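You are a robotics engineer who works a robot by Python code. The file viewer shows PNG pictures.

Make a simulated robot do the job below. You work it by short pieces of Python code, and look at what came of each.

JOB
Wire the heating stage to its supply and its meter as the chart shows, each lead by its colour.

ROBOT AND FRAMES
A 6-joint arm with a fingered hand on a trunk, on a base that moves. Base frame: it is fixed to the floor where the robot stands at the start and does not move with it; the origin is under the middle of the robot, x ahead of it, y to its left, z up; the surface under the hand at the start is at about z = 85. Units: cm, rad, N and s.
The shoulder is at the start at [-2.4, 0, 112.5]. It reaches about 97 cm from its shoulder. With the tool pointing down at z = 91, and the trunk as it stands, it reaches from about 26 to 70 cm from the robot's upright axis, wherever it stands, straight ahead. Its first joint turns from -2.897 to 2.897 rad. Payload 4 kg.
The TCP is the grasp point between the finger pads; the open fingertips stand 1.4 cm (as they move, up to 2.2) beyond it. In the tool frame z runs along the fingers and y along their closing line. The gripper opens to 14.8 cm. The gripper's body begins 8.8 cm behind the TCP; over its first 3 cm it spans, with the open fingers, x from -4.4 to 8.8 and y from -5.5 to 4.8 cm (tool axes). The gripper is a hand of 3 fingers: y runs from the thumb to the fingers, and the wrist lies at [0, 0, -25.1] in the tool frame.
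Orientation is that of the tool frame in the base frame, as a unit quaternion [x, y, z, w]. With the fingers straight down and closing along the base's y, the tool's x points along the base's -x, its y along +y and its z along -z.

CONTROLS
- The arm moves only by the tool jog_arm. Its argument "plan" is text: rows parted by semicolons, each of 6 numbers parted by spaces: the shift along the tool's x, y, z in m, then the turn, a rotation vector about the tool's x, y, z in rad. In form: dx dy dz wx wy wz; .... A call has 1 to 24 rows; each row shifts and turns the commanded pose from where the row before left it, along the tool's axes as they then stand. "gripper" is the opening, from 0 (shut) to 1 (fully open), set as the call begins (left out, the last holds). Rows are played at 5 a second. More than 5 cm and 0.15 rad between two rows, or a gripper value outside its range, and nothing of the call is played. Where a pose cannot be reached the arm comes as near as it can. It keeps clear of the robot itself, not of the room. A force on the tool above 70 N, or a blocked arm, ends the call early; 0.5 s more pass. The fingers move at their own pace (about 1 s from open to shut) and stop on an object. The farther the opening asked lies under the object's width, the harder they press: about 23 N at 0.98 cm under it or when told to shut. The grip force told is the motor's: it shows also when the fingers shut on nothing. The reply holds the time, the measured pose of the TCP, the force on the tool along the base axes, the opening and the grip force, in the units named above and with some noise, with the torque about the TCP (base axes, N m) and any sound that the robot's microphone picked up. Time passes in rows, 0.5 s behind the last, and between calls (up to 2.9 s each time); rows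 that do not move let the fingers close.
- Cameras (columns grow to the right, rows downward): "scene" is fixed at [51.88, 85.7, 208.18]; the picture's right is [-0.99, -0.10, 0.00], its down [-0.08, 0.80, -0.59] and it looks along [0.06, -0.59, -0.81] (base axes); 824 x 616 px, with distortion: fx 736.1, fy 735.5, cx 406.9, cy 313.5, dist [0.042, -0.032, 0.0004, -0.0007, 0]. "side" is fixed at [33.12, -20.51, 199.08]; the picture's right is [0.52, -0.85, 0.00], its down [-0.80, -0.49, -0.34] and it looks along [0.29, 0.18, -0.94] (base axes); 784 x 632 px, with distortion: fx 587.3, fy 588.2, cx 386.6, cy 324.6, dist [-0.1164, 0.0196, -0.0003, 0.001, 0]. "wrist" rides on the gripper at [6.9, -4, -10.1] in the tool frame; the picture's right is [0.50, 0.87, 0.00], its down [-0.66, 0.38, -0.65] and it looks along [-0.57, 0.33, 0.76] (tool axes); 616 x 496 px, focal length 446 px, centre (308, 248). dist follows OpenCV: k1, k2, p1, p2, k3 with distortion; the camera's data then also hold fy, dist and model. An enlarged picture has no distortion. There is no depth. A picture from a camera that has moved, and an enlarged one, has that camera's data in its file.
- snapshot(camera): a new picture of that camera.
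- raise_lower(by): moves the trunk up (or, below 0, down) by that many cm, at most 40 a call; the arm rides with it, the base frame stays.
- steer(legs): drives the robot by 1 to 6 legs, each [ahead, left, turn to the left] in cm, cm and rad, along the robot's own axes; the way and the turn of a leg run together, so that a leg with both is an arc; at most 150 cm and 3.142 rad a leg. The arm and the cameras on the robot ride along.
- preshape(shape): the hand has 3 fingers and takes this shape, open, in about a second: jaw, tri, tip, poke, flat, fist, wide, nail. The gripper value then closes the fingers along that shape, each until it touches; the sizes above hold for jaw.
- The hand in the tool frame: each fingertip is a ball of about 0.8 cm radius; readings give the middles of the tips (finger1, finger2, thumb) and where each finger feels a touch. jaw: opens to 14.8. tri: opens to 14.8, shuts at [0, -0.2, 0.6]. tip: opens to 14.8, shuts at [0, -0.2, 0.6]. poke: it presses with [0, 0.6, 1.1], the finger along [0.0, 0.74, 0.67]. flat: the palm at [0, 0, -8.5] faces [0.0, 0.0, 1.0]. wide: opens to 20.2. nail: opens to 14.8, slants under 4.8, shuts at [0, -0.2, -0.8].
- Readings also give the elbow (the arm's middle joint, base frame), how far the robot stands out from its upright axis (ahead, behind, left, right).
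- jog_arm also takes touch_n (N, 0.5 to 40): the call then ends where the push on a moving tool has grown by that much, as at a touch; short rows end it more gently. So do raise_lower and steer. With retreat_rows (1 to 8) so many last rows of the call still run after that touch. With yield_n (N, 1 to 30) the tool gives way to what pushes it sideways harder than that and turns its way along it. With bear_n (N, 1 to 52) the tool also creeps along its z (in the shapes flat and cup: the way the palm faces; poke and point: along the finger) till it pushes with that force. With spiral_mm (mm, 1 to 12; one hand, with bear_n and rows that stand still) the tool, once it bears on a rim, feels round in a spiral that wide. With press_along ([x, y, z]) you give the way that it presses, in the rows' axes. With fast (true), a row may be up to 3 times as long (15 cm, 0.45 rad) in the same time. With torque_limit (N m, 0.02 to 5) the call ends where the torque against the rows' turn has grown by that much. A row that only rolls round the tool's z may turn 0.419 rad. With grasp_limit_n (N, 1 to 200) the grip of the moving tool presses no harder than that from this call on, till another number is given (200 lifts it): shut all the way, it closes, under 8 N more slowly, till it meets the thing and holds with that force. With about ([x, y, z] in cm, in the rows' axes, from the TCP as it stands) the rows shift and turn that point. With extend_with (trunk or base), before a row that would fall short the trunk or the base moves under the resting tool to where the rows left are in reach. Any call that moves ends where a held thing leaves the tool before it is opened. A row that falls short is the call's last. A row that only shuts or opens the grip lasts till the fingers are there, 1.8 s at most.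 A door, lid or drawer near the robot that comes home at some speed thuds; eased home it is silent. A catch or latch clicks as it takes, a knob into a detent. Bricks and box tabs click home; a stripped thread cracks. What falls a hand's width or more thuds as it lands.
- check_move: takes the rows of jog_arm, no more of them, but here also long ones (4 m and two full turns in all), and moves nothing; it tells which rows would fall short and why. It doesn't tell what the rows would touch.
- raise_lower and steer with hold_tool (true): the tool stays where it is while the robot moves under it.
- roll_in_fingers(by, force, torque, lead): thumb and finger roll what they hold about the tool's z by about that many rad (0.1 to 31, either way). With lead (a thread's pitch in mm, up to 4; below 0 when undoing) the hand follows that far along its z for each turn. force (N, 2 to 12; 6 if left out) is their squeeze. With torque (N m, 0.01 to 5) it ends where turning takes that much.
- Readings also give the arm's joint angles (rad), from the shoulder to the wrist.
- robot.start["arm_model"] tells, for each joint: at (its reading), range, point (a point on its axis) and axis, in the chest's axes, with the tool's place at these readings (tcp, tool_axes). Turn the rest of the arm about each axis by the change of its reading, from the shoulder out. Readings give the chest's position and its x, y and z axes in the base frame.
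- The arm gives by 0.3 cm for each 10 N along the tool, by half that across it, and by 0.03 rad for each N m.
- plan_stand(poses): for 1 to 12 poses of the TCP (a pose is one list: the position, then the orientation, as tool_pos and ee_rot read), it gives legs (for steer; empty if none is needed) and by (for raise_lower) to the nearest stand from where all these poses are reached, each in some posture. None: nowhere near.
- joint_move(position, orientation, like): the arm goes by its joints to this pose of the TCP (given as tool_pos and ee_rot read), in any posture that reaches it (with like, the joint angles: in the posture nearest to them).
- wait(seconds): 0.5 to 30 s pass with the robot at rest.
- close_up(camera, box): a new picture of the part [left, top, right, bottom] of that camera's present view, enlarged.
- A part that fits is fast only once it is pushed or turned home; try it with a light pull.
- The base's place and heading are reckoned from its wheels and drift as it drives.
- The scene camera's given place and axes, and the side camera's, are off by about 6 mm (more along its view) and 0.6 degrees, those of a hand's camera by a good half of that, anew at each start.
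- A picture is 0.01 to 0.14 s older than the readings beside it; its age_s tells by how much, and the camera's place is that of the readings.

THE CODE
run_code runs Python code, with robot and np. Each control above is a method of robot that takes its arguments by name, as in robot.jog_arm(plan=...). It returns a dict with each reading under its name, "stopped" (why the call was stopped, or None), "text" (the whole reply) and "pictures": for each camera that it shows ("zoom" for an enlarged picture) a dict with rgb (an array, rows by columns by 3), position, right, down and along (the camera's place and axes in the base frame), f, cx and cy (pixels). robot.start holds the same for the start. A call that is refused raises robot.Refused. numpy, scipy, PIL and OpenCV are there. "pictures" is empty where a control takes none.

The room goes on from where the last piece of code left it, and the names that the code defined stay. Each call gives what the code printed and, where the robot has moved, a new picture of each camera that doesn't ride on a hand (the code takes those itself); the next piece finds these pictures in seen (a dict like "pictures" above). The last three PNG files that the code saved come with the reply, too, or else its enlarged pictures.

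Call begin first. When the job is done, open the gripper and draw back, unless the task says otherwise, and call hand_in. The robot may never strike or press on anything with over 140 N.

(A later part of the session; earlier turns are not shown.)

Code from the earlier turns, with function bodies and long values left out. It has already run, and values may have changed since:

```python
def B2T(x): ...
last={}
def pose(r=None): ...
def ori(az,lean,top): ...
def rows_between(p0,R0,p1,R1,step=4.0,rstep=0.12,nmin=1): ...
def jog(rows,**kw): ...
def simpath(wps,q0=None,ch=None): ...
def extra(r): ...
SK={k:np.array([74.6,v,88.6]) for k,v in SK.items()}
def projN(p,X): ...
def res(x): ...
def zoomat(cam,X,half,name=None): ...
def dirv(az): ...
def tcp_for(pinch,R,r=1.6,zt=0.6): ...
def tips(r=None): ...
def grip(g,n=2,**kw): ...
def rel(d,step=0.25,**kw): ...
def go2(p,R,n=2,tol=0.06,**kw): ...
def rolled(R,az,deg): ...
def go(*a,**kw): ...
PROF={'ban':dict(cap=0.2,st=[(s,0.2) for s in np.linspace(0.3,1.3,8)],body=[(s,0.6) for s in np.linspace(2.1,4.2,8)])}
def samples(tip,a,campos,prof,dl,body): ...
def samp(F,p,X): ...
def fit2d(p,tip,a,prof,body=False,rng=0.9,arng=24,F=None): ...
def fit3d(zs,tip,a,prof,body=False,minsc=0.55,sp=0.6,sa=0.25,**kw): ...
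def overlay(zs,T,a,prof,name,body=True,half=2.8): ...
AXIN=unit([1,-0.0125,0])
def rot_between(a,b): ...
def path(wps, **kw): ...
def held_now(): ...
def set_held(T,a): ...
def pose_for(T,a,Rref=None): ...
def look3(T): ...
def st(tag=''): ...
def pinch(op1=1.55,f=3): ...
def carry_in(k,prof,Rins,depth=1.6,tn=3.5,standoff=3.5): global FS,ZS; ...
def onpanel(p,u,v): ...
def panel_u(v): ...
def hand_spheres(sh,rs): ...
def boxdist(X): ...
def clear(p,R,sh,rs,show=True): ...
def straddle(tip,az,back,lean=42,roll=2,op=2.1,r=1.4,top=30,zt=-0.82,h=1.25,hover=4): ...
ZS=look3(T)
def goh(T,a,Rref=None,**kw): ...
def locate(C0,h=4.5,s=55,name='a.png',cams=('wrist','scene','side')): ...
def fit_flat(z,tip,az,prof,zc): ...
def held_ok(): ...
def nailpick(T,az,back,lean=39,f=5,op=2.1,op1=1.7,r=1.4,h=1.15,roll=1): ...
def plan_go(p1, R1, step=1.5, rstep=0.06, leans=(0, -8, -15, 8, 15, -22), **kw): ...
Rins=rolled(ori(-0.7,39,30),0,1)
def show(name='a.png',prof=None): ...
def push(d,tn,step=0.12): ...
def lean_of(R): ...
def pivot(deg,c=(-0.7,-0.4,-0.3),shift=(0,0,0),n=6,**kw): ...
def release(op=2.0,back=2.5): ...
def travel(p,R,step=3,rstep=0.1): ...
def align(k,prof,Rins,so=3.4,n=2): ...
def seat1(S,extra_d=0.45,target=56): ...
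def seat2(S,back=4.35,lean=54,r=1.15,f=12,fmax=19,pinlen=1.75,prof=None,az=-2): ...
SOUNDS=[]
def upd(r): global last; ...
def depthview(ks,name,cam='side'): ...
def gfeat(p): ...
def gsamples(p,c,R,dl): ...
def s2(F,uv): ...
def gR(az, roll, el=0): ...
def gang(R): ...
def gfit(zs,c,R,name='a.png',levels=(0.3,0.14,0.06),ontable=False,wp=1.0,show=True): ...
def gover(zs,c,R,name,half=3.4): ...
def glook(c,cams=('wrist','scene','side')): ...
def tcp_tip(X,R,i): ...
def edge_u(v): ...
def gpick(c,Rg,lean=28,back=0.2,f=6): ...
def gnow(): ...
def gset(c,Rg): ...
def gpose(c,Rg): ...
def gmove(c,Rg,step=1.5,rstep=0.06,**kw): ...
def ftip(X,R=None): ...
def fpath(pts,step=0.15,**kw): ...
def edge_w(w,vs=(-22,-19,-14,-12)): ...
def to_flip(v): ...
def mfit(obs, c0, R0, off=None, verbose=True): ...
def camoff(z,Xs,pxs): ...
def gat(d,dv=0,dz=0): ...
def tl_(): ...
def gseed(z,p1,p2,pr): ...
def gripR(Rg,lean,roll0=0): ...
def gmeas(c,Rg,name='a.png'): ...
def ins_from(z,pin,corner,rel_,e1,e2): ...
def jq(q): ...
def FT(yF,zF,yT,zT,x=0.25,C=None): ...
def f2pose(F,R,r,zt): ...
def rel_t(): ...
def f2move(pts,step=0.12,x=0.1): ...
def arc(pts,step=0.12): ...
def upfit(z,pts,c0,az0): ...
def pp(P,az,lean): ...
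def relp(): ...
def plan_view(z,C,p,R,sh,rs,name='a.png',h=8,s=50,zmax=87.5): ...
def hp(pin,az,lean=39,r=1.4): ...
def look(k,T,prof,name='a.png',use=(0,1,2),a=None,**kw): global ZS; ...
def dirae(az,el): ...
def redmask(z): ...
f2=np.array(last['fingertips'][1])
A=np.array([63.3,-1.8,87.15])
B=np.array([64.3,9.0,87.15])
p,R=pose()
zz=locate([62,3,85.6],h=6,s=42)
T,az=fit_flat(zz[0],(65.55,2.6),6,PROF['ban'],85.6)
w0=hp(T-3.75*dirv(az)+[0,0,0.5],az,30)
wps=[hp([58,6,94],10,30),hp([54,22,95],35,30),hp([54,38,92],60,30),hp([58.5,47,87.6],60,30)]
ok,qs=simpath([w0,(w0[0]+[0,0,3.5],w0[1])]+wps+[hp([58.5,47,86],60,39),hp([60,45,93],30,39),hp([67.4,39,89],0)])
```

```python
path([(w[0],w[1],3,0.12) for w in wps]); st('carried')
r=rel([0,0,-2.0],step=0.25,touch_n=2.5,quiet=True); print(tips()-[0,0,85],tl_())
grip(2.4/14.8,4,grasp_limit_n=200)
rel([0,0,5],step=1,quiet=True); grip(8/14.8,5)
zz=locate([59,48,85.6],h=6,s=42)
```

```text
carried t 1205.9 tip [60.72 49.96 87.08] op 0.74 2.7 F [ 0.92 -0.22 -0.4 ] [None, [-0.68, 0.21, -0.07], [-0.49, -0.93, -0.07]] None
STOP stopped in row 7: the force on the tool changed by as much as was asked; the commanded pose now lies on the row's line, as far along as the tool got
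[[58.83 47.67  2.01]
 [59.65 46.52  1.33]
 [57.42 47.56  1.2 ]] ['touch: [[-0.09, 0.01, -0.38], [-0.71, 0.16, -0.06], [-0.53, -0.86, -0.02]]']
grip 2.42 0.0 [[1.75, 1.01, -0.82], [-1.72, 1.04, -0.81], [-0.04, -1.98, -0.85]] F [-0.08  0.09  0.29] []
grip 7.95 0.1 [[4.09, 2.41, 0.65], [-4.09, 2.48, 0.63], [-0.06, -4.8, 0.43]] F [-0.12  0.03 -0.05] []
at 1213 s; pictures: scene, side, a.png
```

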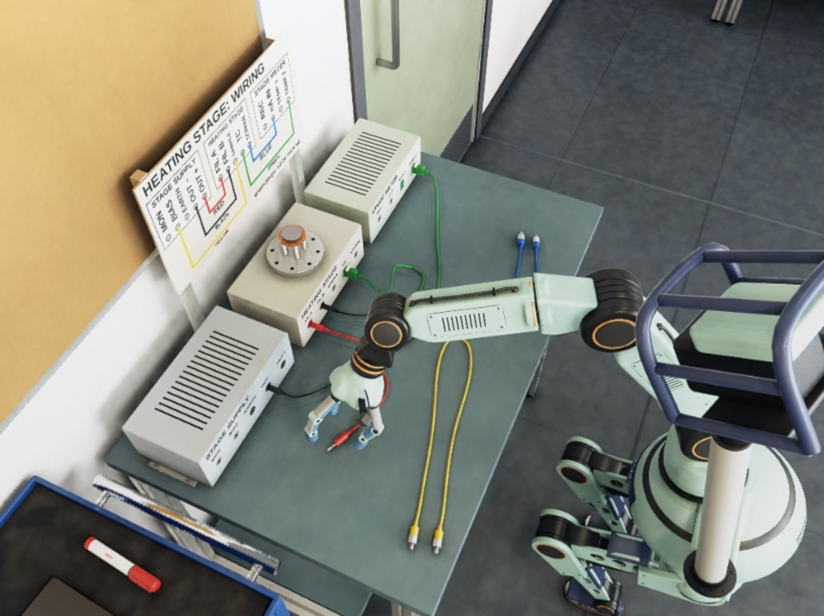

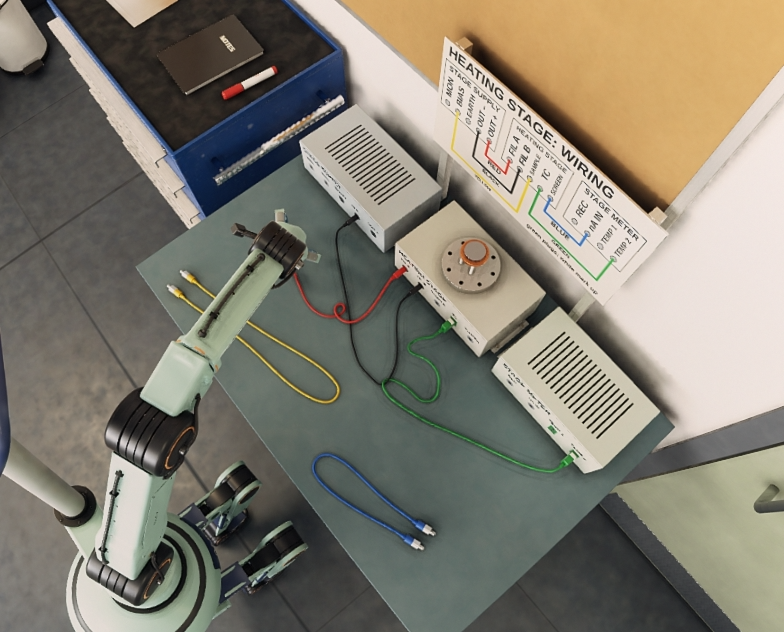

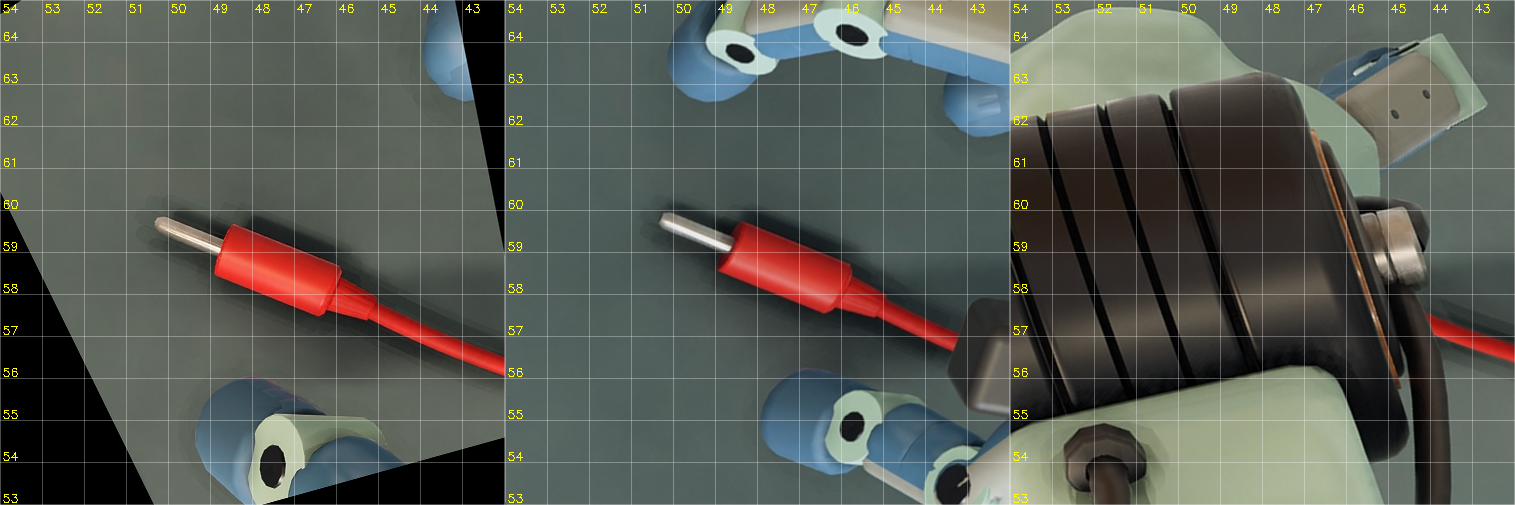

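```python
T,az=fit_flat(zz[0],(59.75,50.3),67,PROF['ban'],85.6)
S=SK['OUT+'].copy()
w0=hp(T-4.05*dirv(az)+[0,0,0.5],az)
wps=[hp([60,44,93],35),hp([65.5,39,93],0)]
ok,qs=simpath([w0,(w0[0]+[0,0,3.5],w0[1])]+wps+[hp([67.4,39,89],0),hp([71.5,39,89],0,56)]); print(ok,np.abs(np.diff(qs,axis=0)).max(),qs.min(0),qs.max(0))
assert ok
grip(2.1/14.8,6,grasp_limit_n=200)
nailpick(T,az,4.05)
path([(w[0],w[1],2,0.1) for w in wps]); st('carried'); held_ok()
plan_go(*pose_for(S-3.4*AXIN,AXIN,Rins),still=1); held_ok()
T2,a2,ng=look('OUT+',held_now()[0],PROF['ban'],'b.png')
```

```text
flat [59.73 50.34 85.6 ] az 69.3 score 0.79
True 0.10923149423436751 [-0.45  0.2   0.    1.22 -1.25  0.41 -0.24] [-0.31  0.4   0.    1.46  0.65  0.96  2.43]
grip 2.08 0.1 [[1.49, 0.87, -0.78], [-1.63, 0.88, -0.8], [-0.05, -1.82, -0.83]] F [-0.12 -0.19 -0.03] []
clear box 12.17 f21 table -0.12 f20
go2 err [ 0.07  0.06 -0.02] ang 0.004 F [-0.16 -0.16 -0.6 ] []
STOP stopped in row 11: the force on the tool changed by as much as was asked; the commanded pose now lies on the row's line, as far along as the tool got
[[58.95 48.6   2.72]
 [59.67 46.17  1.06]
 [56.72 47.12  1.04]] ['touch: [-, [-3.9, 1.66, -0.79], -]']
bear [58.61 47.55 85.89] [[1.34, 0.82, -0.9], [-1.43, 0.74, -0.88], [0.02, -1.8, -0.92]] [87.58 86.01 86.07] [ 0.09 -0.05  3.25] 0.0 ['touch: [-, [-3.69, 1.61, -0.78], [-0.57, -4.04, -0.8]]']
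grip 0.86 4.9 [[0.63, 0.32, -1.05], [-0.99, 0.88, -0.82], [0.06, -1.33, -0.84]] F [ 0.3  -0.25  4.22] ['touch: [[0.07, 0.12, -0.27], [-0.97, 0.28, -0.13], [-0.49, -0.86, -0.1]]']
lifted t 1227.0 tip [59.57 50.47 88.81] op 0.79 3.1 F [0.32 0.95 0.1 ] [[0.09, 0.24, -0.06], [-0.96, 0.19, -0.03], [-0.49, -0.74, -0.23]] None
[[0.69, 0.41, -0.93], [-1.24, 0.8, -0.8], [0.06, -1.33, -0.84]]
carried t 1230.3 tip [69.79 39.17 92.54] op 0.79 3.5 F [-0.51  0.25 -0.4 ] [[0.13, 0.2, -0.13], [-1.04, 0.23, -0.24], [-0.5, -0.8, -0.18]] None
path rate 0.02 dl 0
wrist shift [-0.04  0.03 -0.06] score 0.93
fit [('wrist', np.float32(0.78), 0.01, -0.8), ('scene', np.float32(0.62), 0.02, 3.6), ('side', np.float32(0.85), 0.01, -0.5)] tip [71.78 38.8  88.09] az 0.5 el -9.1
at 1231 s; pictures: scene, side, b.png
```

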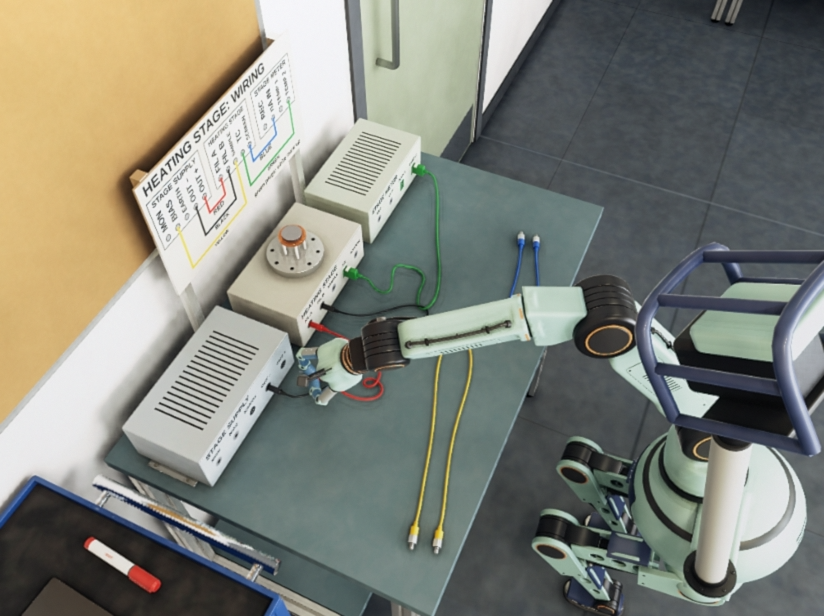

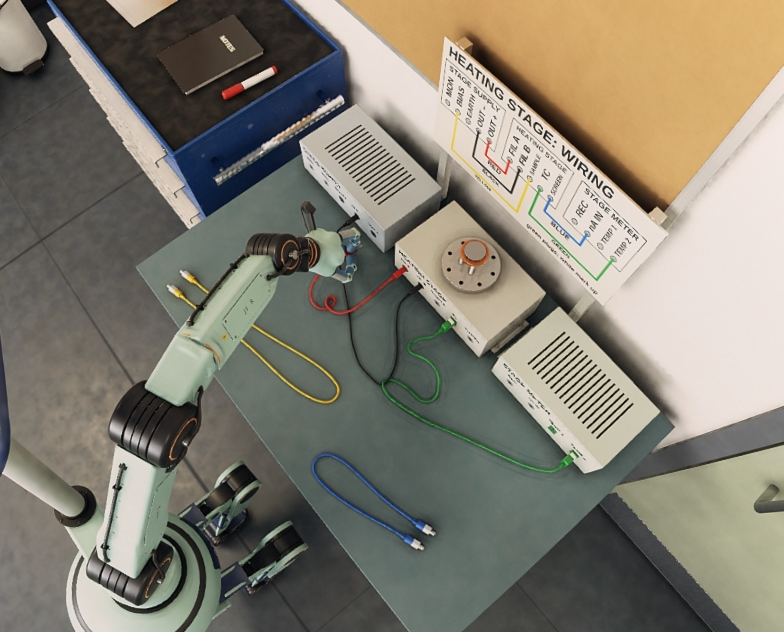

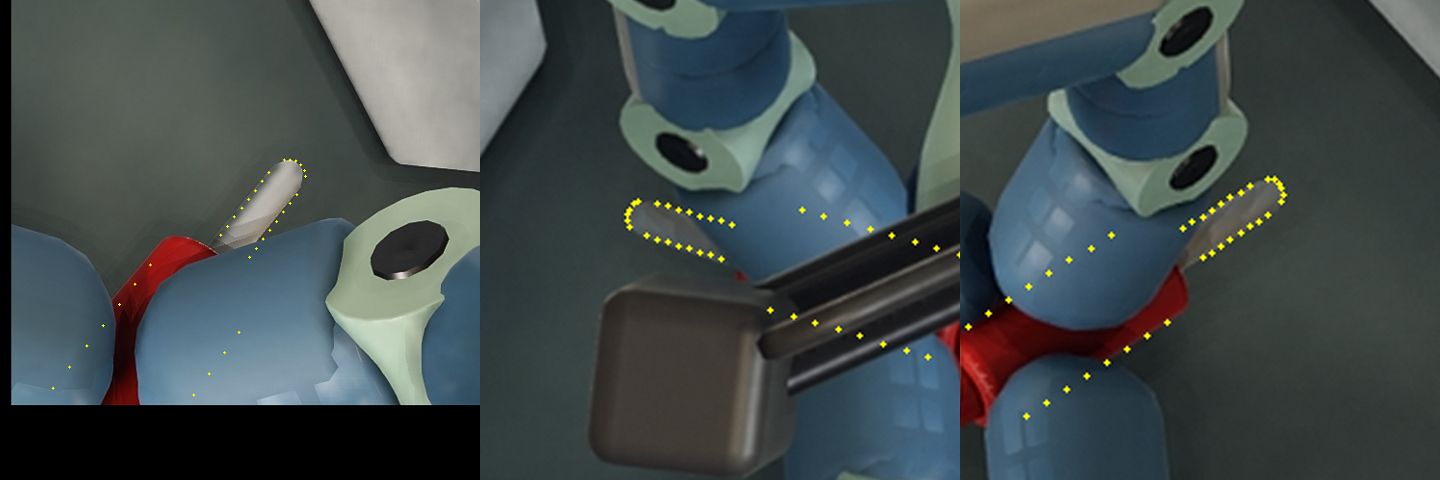

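```python
set_held(T2,a2)
goh(S-3.0*AXIN,AXIN,step=1,rstep=0.06,still=1,quiet=True); held_ok()
T2,a2,ng=look('OUT+',held_now()[0],PROF['ban'],'b.png'); assert ng>=2
set_held(T2,a2)
goh(S-0.9*AXIN,AXIN,step=0.8,rstep=0.05,still=1,quiet=True); print(held_now()[0]-S)
goh(S-0.45*AXIN,AXIN,step=0.2,rstep=0.05,still=1,quiet=True); print(held_now()[0]-S); st(); print(lean_of(pose()[1]))
Z=show('a.png')
```

```text
wrist shift [-0.04  0.13 -0.14] score 0.93
fit [('wrist', np.float32(0.65), 0.01, -0.5), ('scene', np.float32(0.82), 0.03, 2.4), ('side', np.float32(0.89), 0.01, -0.5)] tip [72.02 39.09 88.76] az -2.5 el -0.2
[-0.95 -0.08  0.21]
[-0.51  0.17 -0.1 ]
 t 1234.3 tip [74.55 39.2  88.68] op 0.79 3.5 F [-0.19 -0.38 -0.1 ] [[-0.01, 0.1, -0.27], [-1.01, 0.18, -0.14], [-0.52, -0.8, -0.25]] None
48.98339767049041
at 1234 s; pictures: scene, side, b.png, a.png
```

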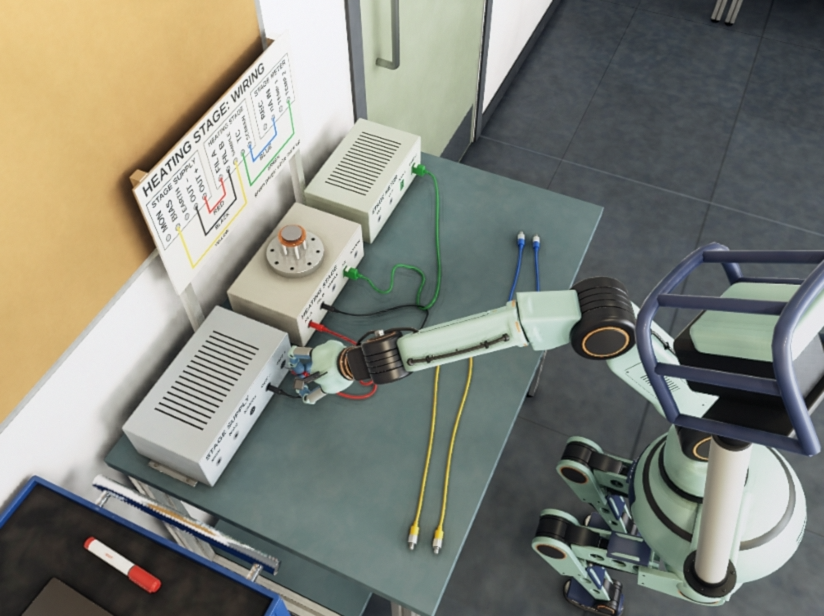

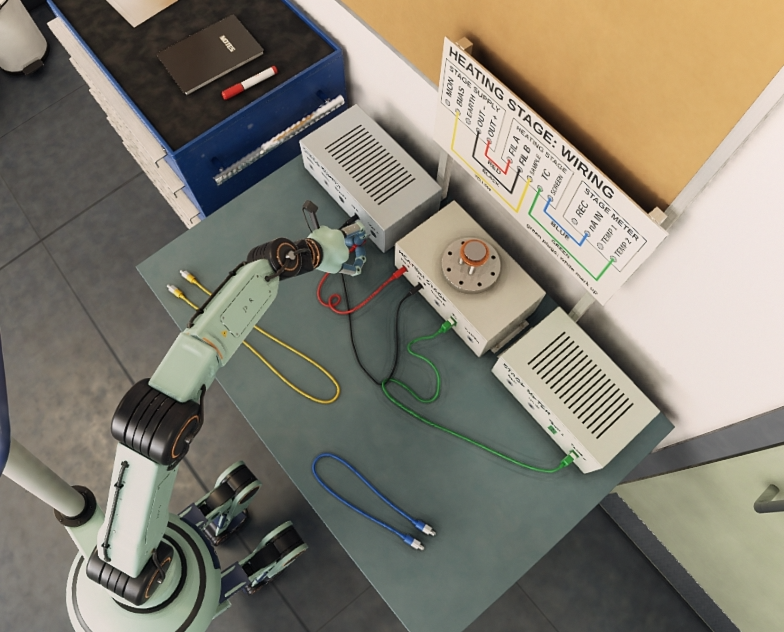

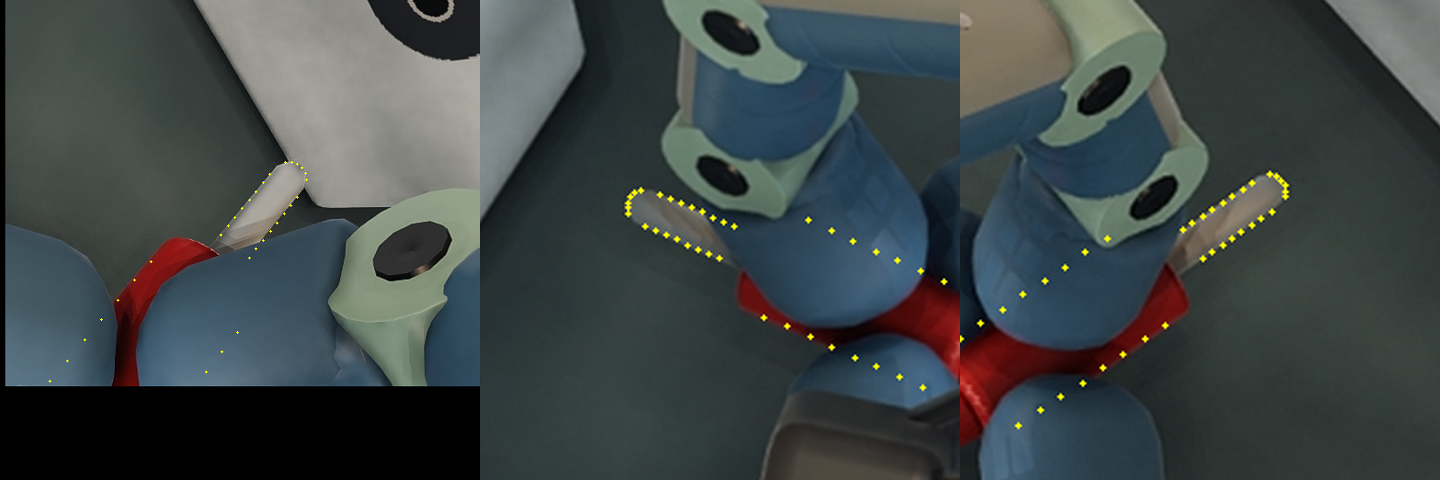

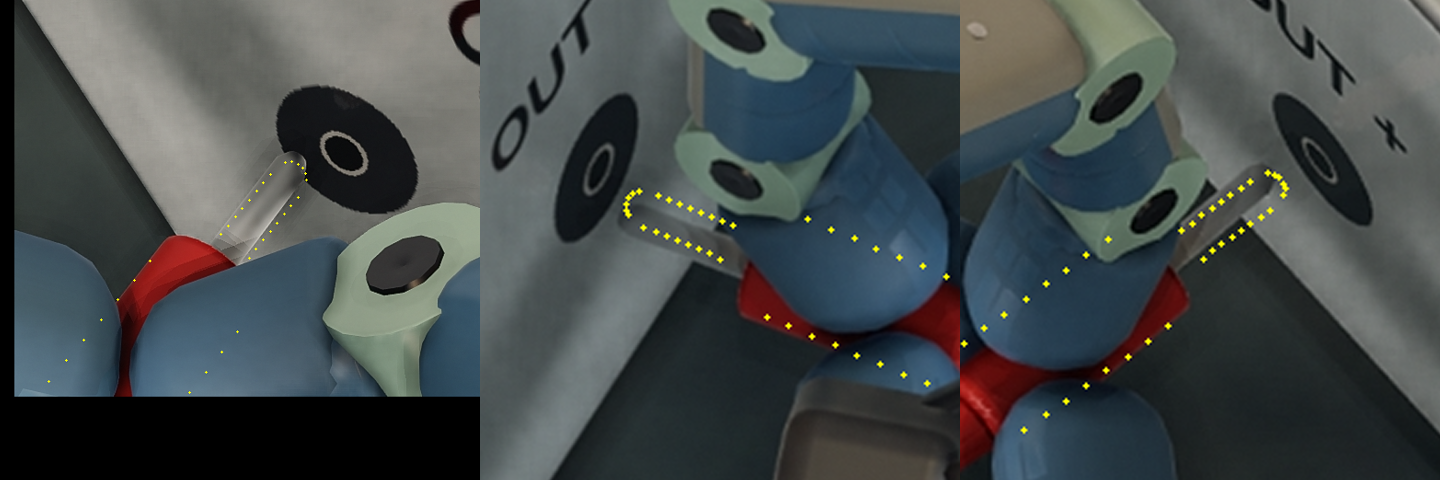

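```python
T2,a2,ng=look('OUT+',held_now()[0],PROF['ban'],'b.png',rng=0.4,arng=6); print(T2-S,ng)
```

```text
wrist shift [-0.04  0.08 -0.09] score 0.87
fit [('wrist', np.float32(0.22), 0.71, 30.1), ('scene', np.float32(0.47), 1.06, 28.6), ('side', np.float32(0.55), 0.0, -0.1)] tip [74.49 39.37 88.74] az 4.3 el 2.4
[-0.57  0.34 -0.05] 1
at 1234 s; pictures: b.png
```

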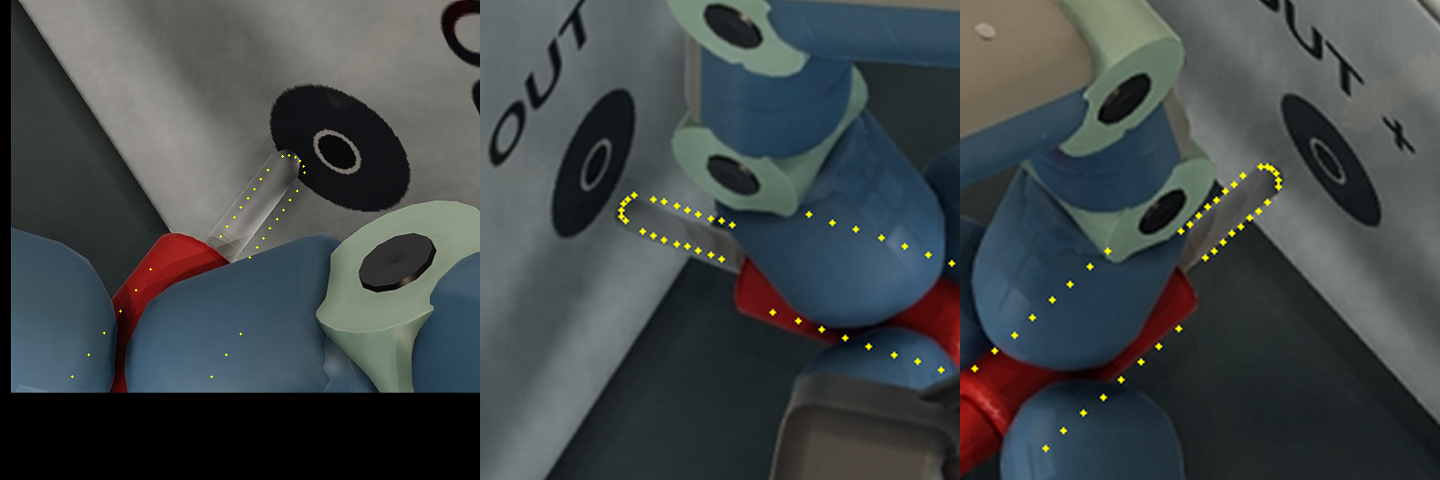

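```python
def moff(Z,T,pairs,half=2.8,wts=(1,1,1)):
    # pairs: per view ((tip px),(hole px)) in montage pixels, or None
    A=[];b=[]
    for z,pr,wt in zip(Z,pairs,wts):
        if pr is None: continue
        sc=z['f']/np.linalg.norm(T-z['position']); k=240/(half*sc); q0=projN(z,T[None])[0]
        J=np.stack([(projN(z,(T+0.1*e)[None])[0]-q0)*10*k for e in np.eye(3)],1)
        A.append(J*wt); b.append((np.array(pr[0],float)-pr[1])*wt)
    A=np.vstack(A); b=np.concatenate(b); x=np.linalg.lstsq(A,b,rcond=None)[0]
    print('offset',x.round(2),'res px',(A@x-b).round(0)); return x
e=moff(ZS,T2,[((293,153),(337,152)),((617,205),(594,163)),((1275,170),(1331,159))])
```

```text
offset [-0.5   0.37 -0.1 ] res px [-0.  4.  0.  3.  2. -4.]
at 1234 s; pictures: none, as the robot has not moved
```

```python
set_held(S+e,AXIN)
p,R=pose(); jog(rows_between(p,R,p-e-0.35*AXIN,R,0.15)+[np.zeros(6)]); st()
Z=show('a.png')
```

```text
t 1235.2 tip [74.67 39.08 88.75] op 0.79 3.9 F [ 0.32  0.   -0.1 ] [[-0.07, 0.09, -0.26], [-1.02, 0.2, -0.21], [-0.53, -0.82, -0.1]] None
at 1235 s; pictures: scene, side, a.png
```

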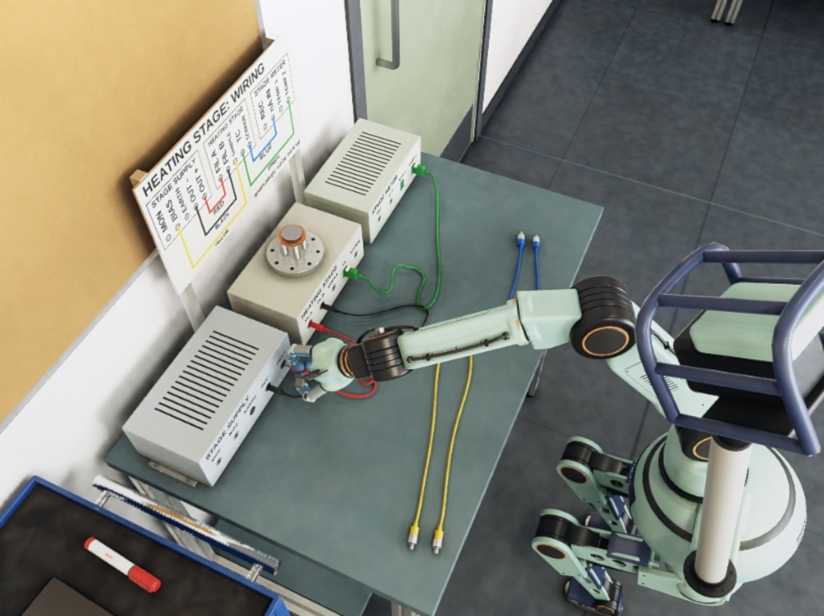

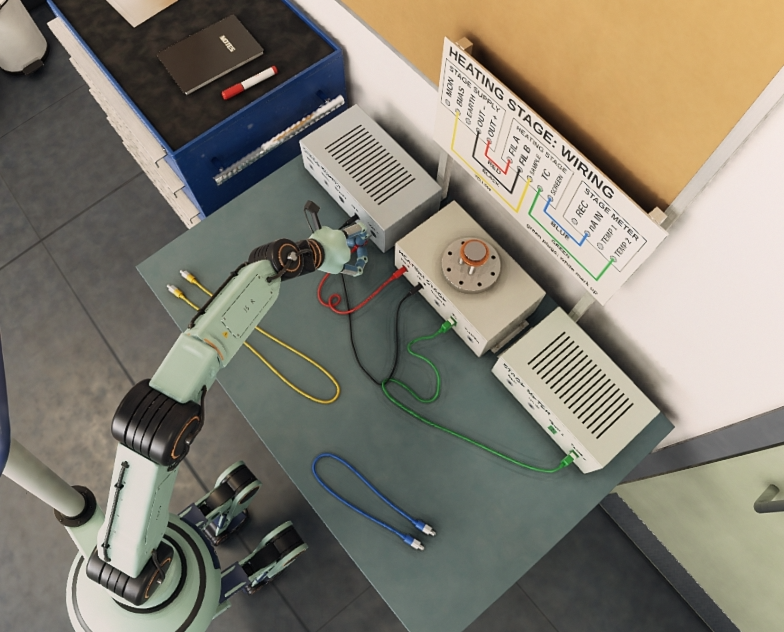

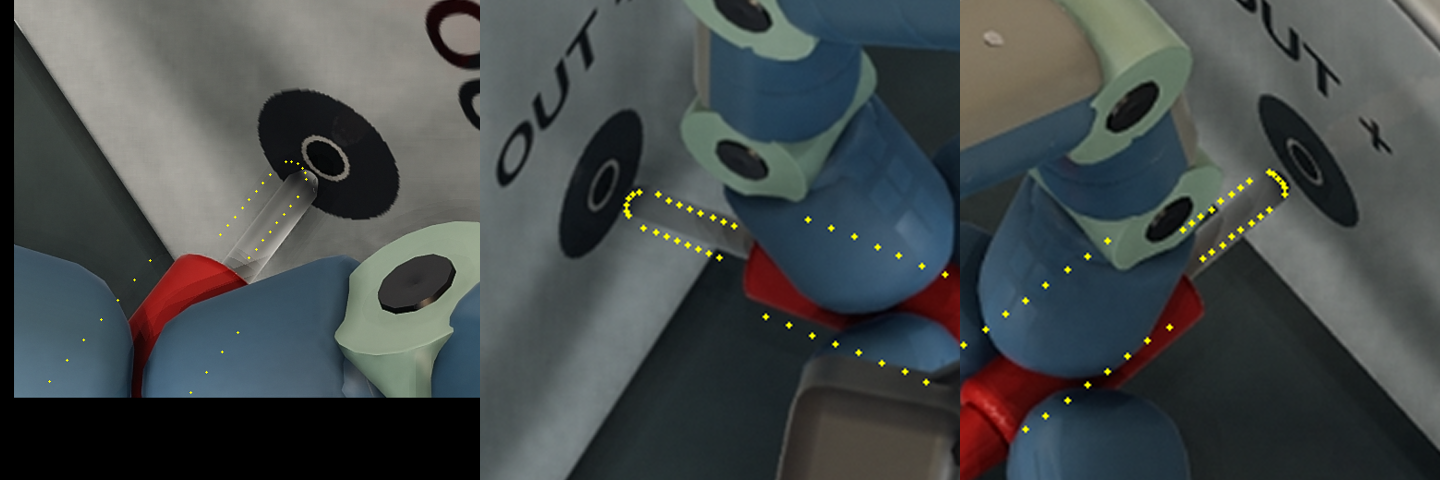

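```python
e=moff(Z,held_now()[0],[((309,175),(326,158)),((627,201),(602,185)),((1283,180),(1307,160))])
set_held(S+e,AXIN); lat=e-AXIN*(e@AXIN)
p,R=pose(); r=path([(p-lat+0.1*AXIN,R,0.1,1),(p-lat+1.15*AXIN,R,0.12,1)],touch_n=3); st('push'); print(held_now()[0]-S)
Z=show('a.png')
```

```text
offset [-0.33  0.02 -0.05] res px [-3.  1.  0. -2.  1. -2.]
push t 1238.0 tip [75.67 39.04 88.93] op 0.71 4.8 F [-0.16  0.79  0.6 ] [[-0.09, 0.08, -0.27], [-0.98, 0.05, -0.22], [-0.48, -0.78, -0.14]] stopped in row 11: the force on the tool changed by as much as was asked; the commanded pose now lies on the row's line, as far along as the tool got
[0.61 0.01 0.15]
at 1238 s; pictures: scene, side, a.png
```

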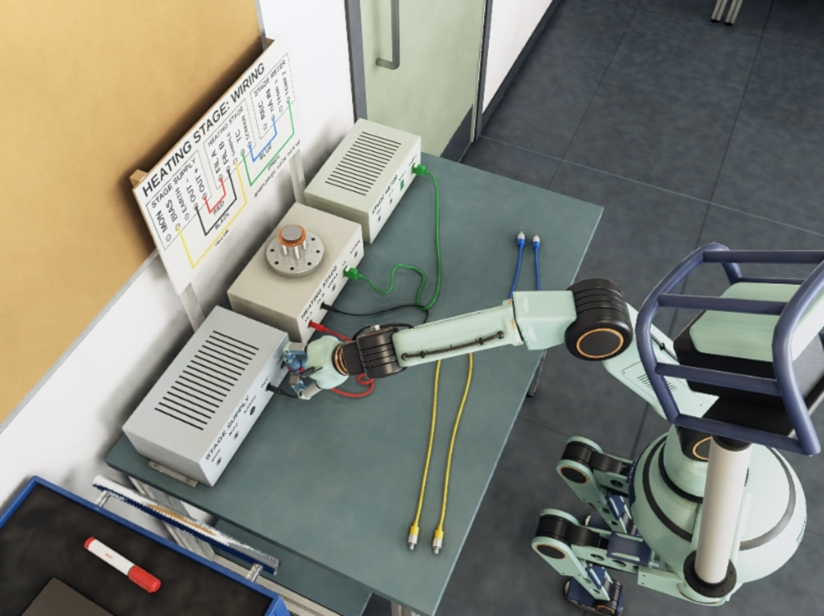

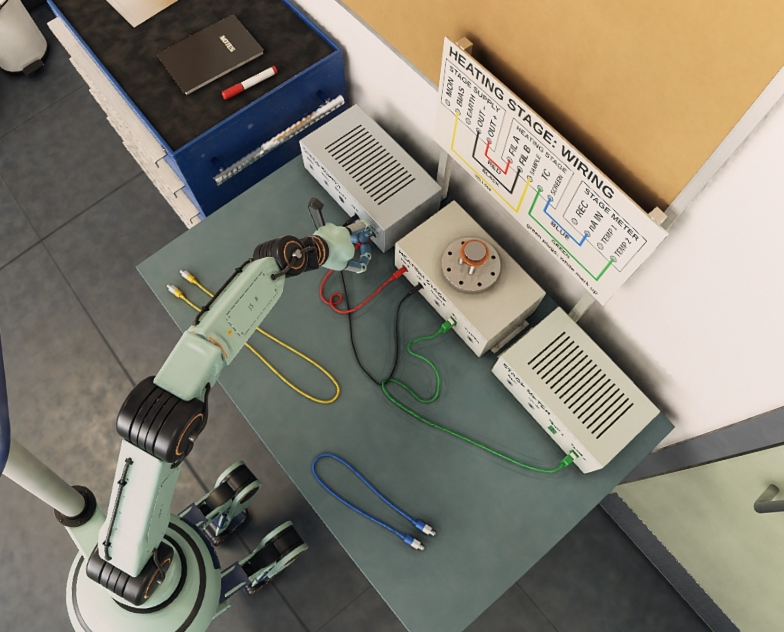

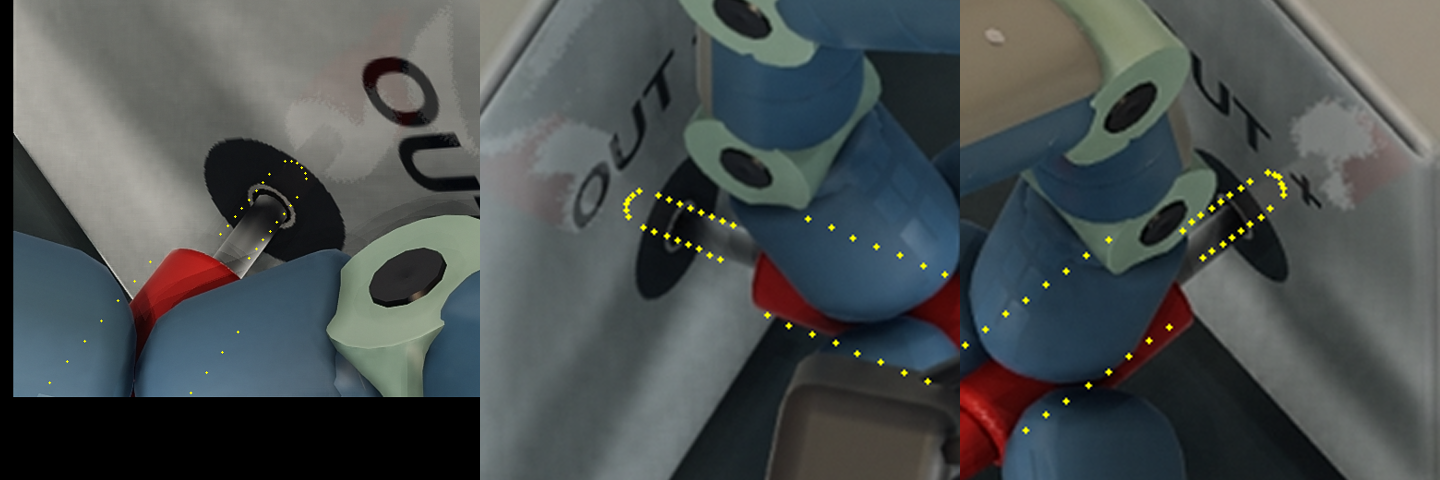

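```python
seat1(S)
```

```text
deeper t 1239.4 tip [76.   38.99 88.74] op 0.7 5.4 F [-6.04  1.04  0.7 ] [[-0.12, -0.01, -0.4], [-1.02, 0.09, -0.09], [-0.53, -0.82, -0.1]] None
pivot True [-0.42  0.41  0.    1.4  -1.24  0.41  2.43] lean 55.99785089924432
pivoted t 1242.2 tip [76.13 38.96 89.27] op 0.65 4.7 F [-0.76  1.01  0.  ] [[-0.1, 0.02, -0.39], [-1.06, 0.2, -0.26], [-0.53, -0.91, -0.12]] None
[[0.4, 0.19, -1.04], [-1.11, 0.81, -0.79], [0.06, -1.33, -0.84]]
clear box 0.37 f10 table 2.53 f20
None 1.76 None [ 0.41 -0.21  0.22]
[[-2.87 -0.08  2.06]
 [-4.26 -1.47  0.04]
 [-4.31  1.35  0.03]]
at 1244 s; pictures: scene, side, a.png
```

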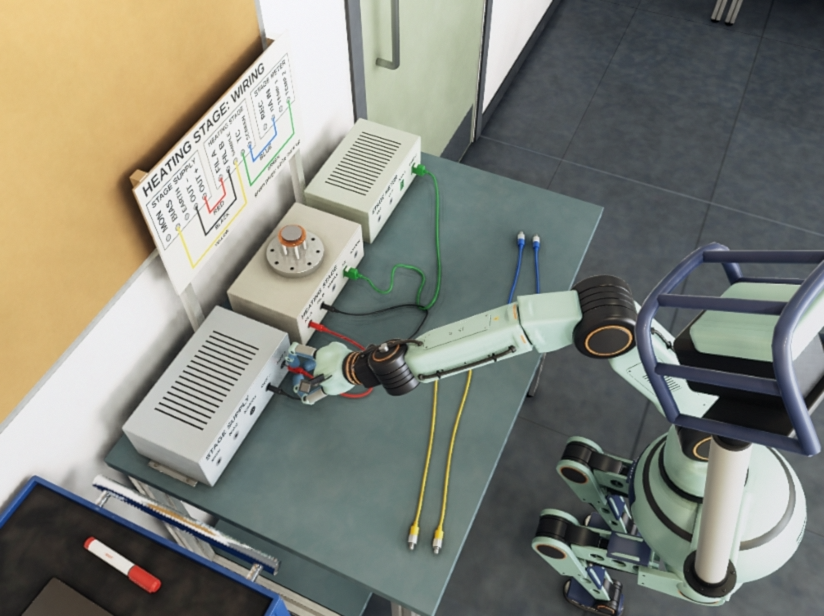

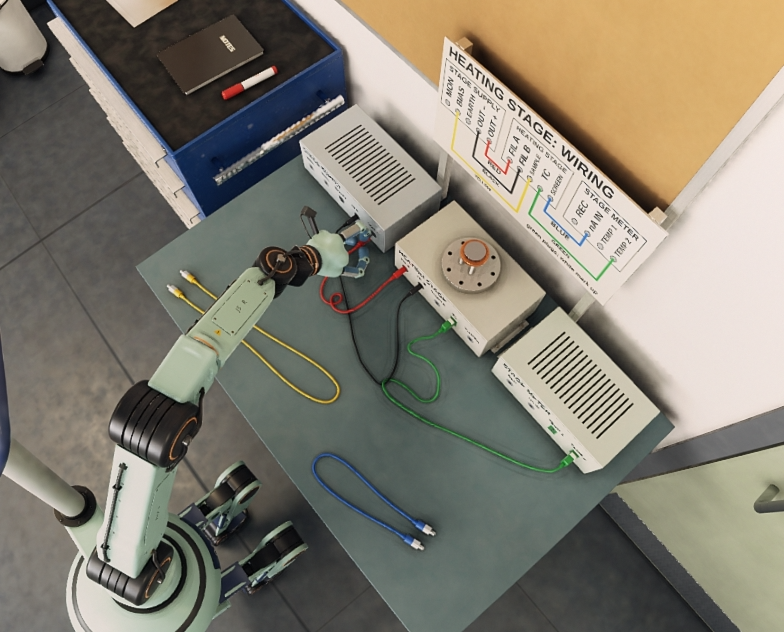

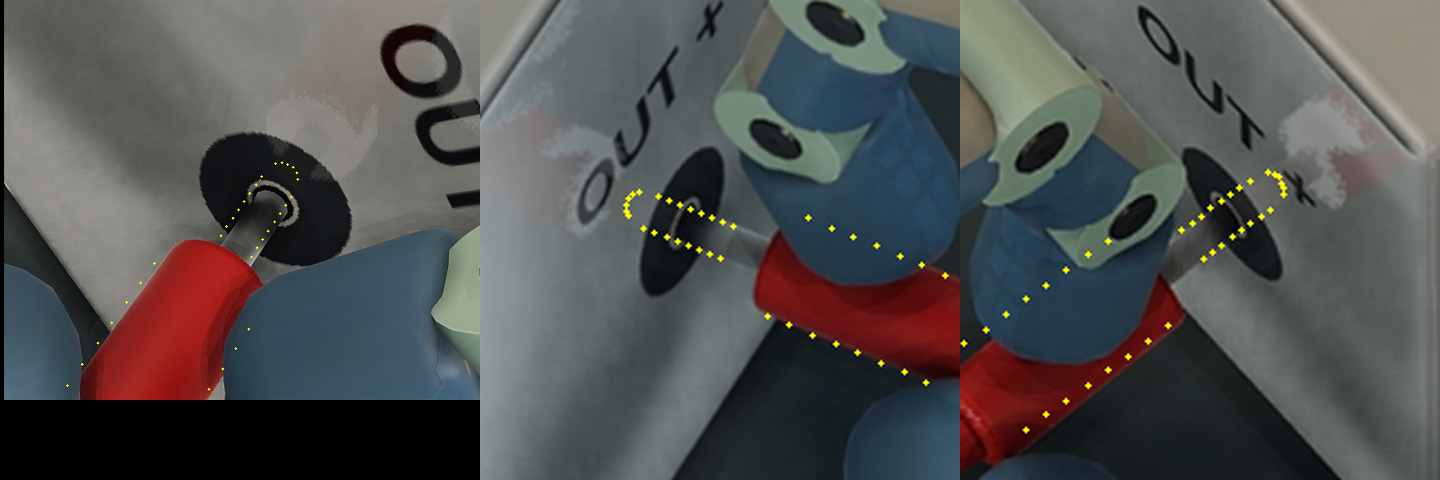

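```python
def seat2(S,back=4.35,lean=54,r=1.15,f=12,fmax=19,pinlen=1.75,prof=None,az=-2,n=8):
    R=ori(az,lean,30)
    pt=tcp_for(S-back*AXIN+[0,0,-0.05],R,r,-0.82)
    go2(pt,R,step=0.4,rstep=0.02)
    grip(0,6,grasp_limit_n=f); print(tips()-S); held_ok()
    p0=pose()[0]; n0=len(SOUNDS); after=0
    for i in range(n):
        p,R=pose(); rr=jog(rows_between(p,R,p+(0.5 if i<2 else 0.3)*AXIN,R,0.1)+[np.zeros(6)]*3,touch_n=16)
        F=B2T(rr.get('mean force',rr['force'])); print(pose()[0]-p0,F,rr['opening'],extra(rr)[1:])
        if len(SOUNDS)>n0: after+=1
        if F[0]<-fmax or after>=2: break
    print(tips()-S)
    release()
    set_held(S+pinlen*AXIN,AXIN); show('a.png',prof)
seat2(S,back=4.5)
p,R=pose(); go(p+[-3,0,6],R,step=1.5,quiet=True)
depthview(['OUT+','FILA','FILB','OUT-'],'b.png'); print(SOUNDS[-3:])
```

```text
go2 err [ 0.01 -0.08  0.08] ang 0.006 F [ 0.06 -0.51  0.1 ] []
grip 0.52 12.2 [[0.59, 0.35, -1.23], [-1.06, 0.58, -0.57], [0.08, -1.14, -0.7]] F [-1.67  0.05  0.22] ['touch: [[0.01, -0.05, -0.52], [-0.77, 0.06, 0.07], [-0.21, -0.67, 0.0]]']
[[-4.21  0.05  1.29]
 [-4.48 -0.97 -0.16]
 [-4.45  1.09  0.01]]
[0.39 0.01 0.15] [-5.93  0.34 -0.18] 0.46 []
[ 0.71 -0.11  0.24] [-12.69   0.69   0.91] 0.55 []
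[0.83 0.   0.12] [-13.38  -0.14   0.1 ] 0.55 []
   >>> 1254.5 heard: snap
[ 1.15 -0.01  0.26] [-11.06  -0.23   0.93] 0.56 ['heard: snap']
[1.39 0.03 0.24] [-18.25  -0.76   0.34] 0.64 []
[[-3.11  0.15  1.46]
 [-3.24 -0.89  0.12]
 [-3.17  1.14  0.2 ]]
[(1065.7, 'heard: snap'), (1144.5, 'heard: snap'), (1254.5, 'heard: snap')]
at 1261 s; pictures: scene, side, a.png, b.png
```

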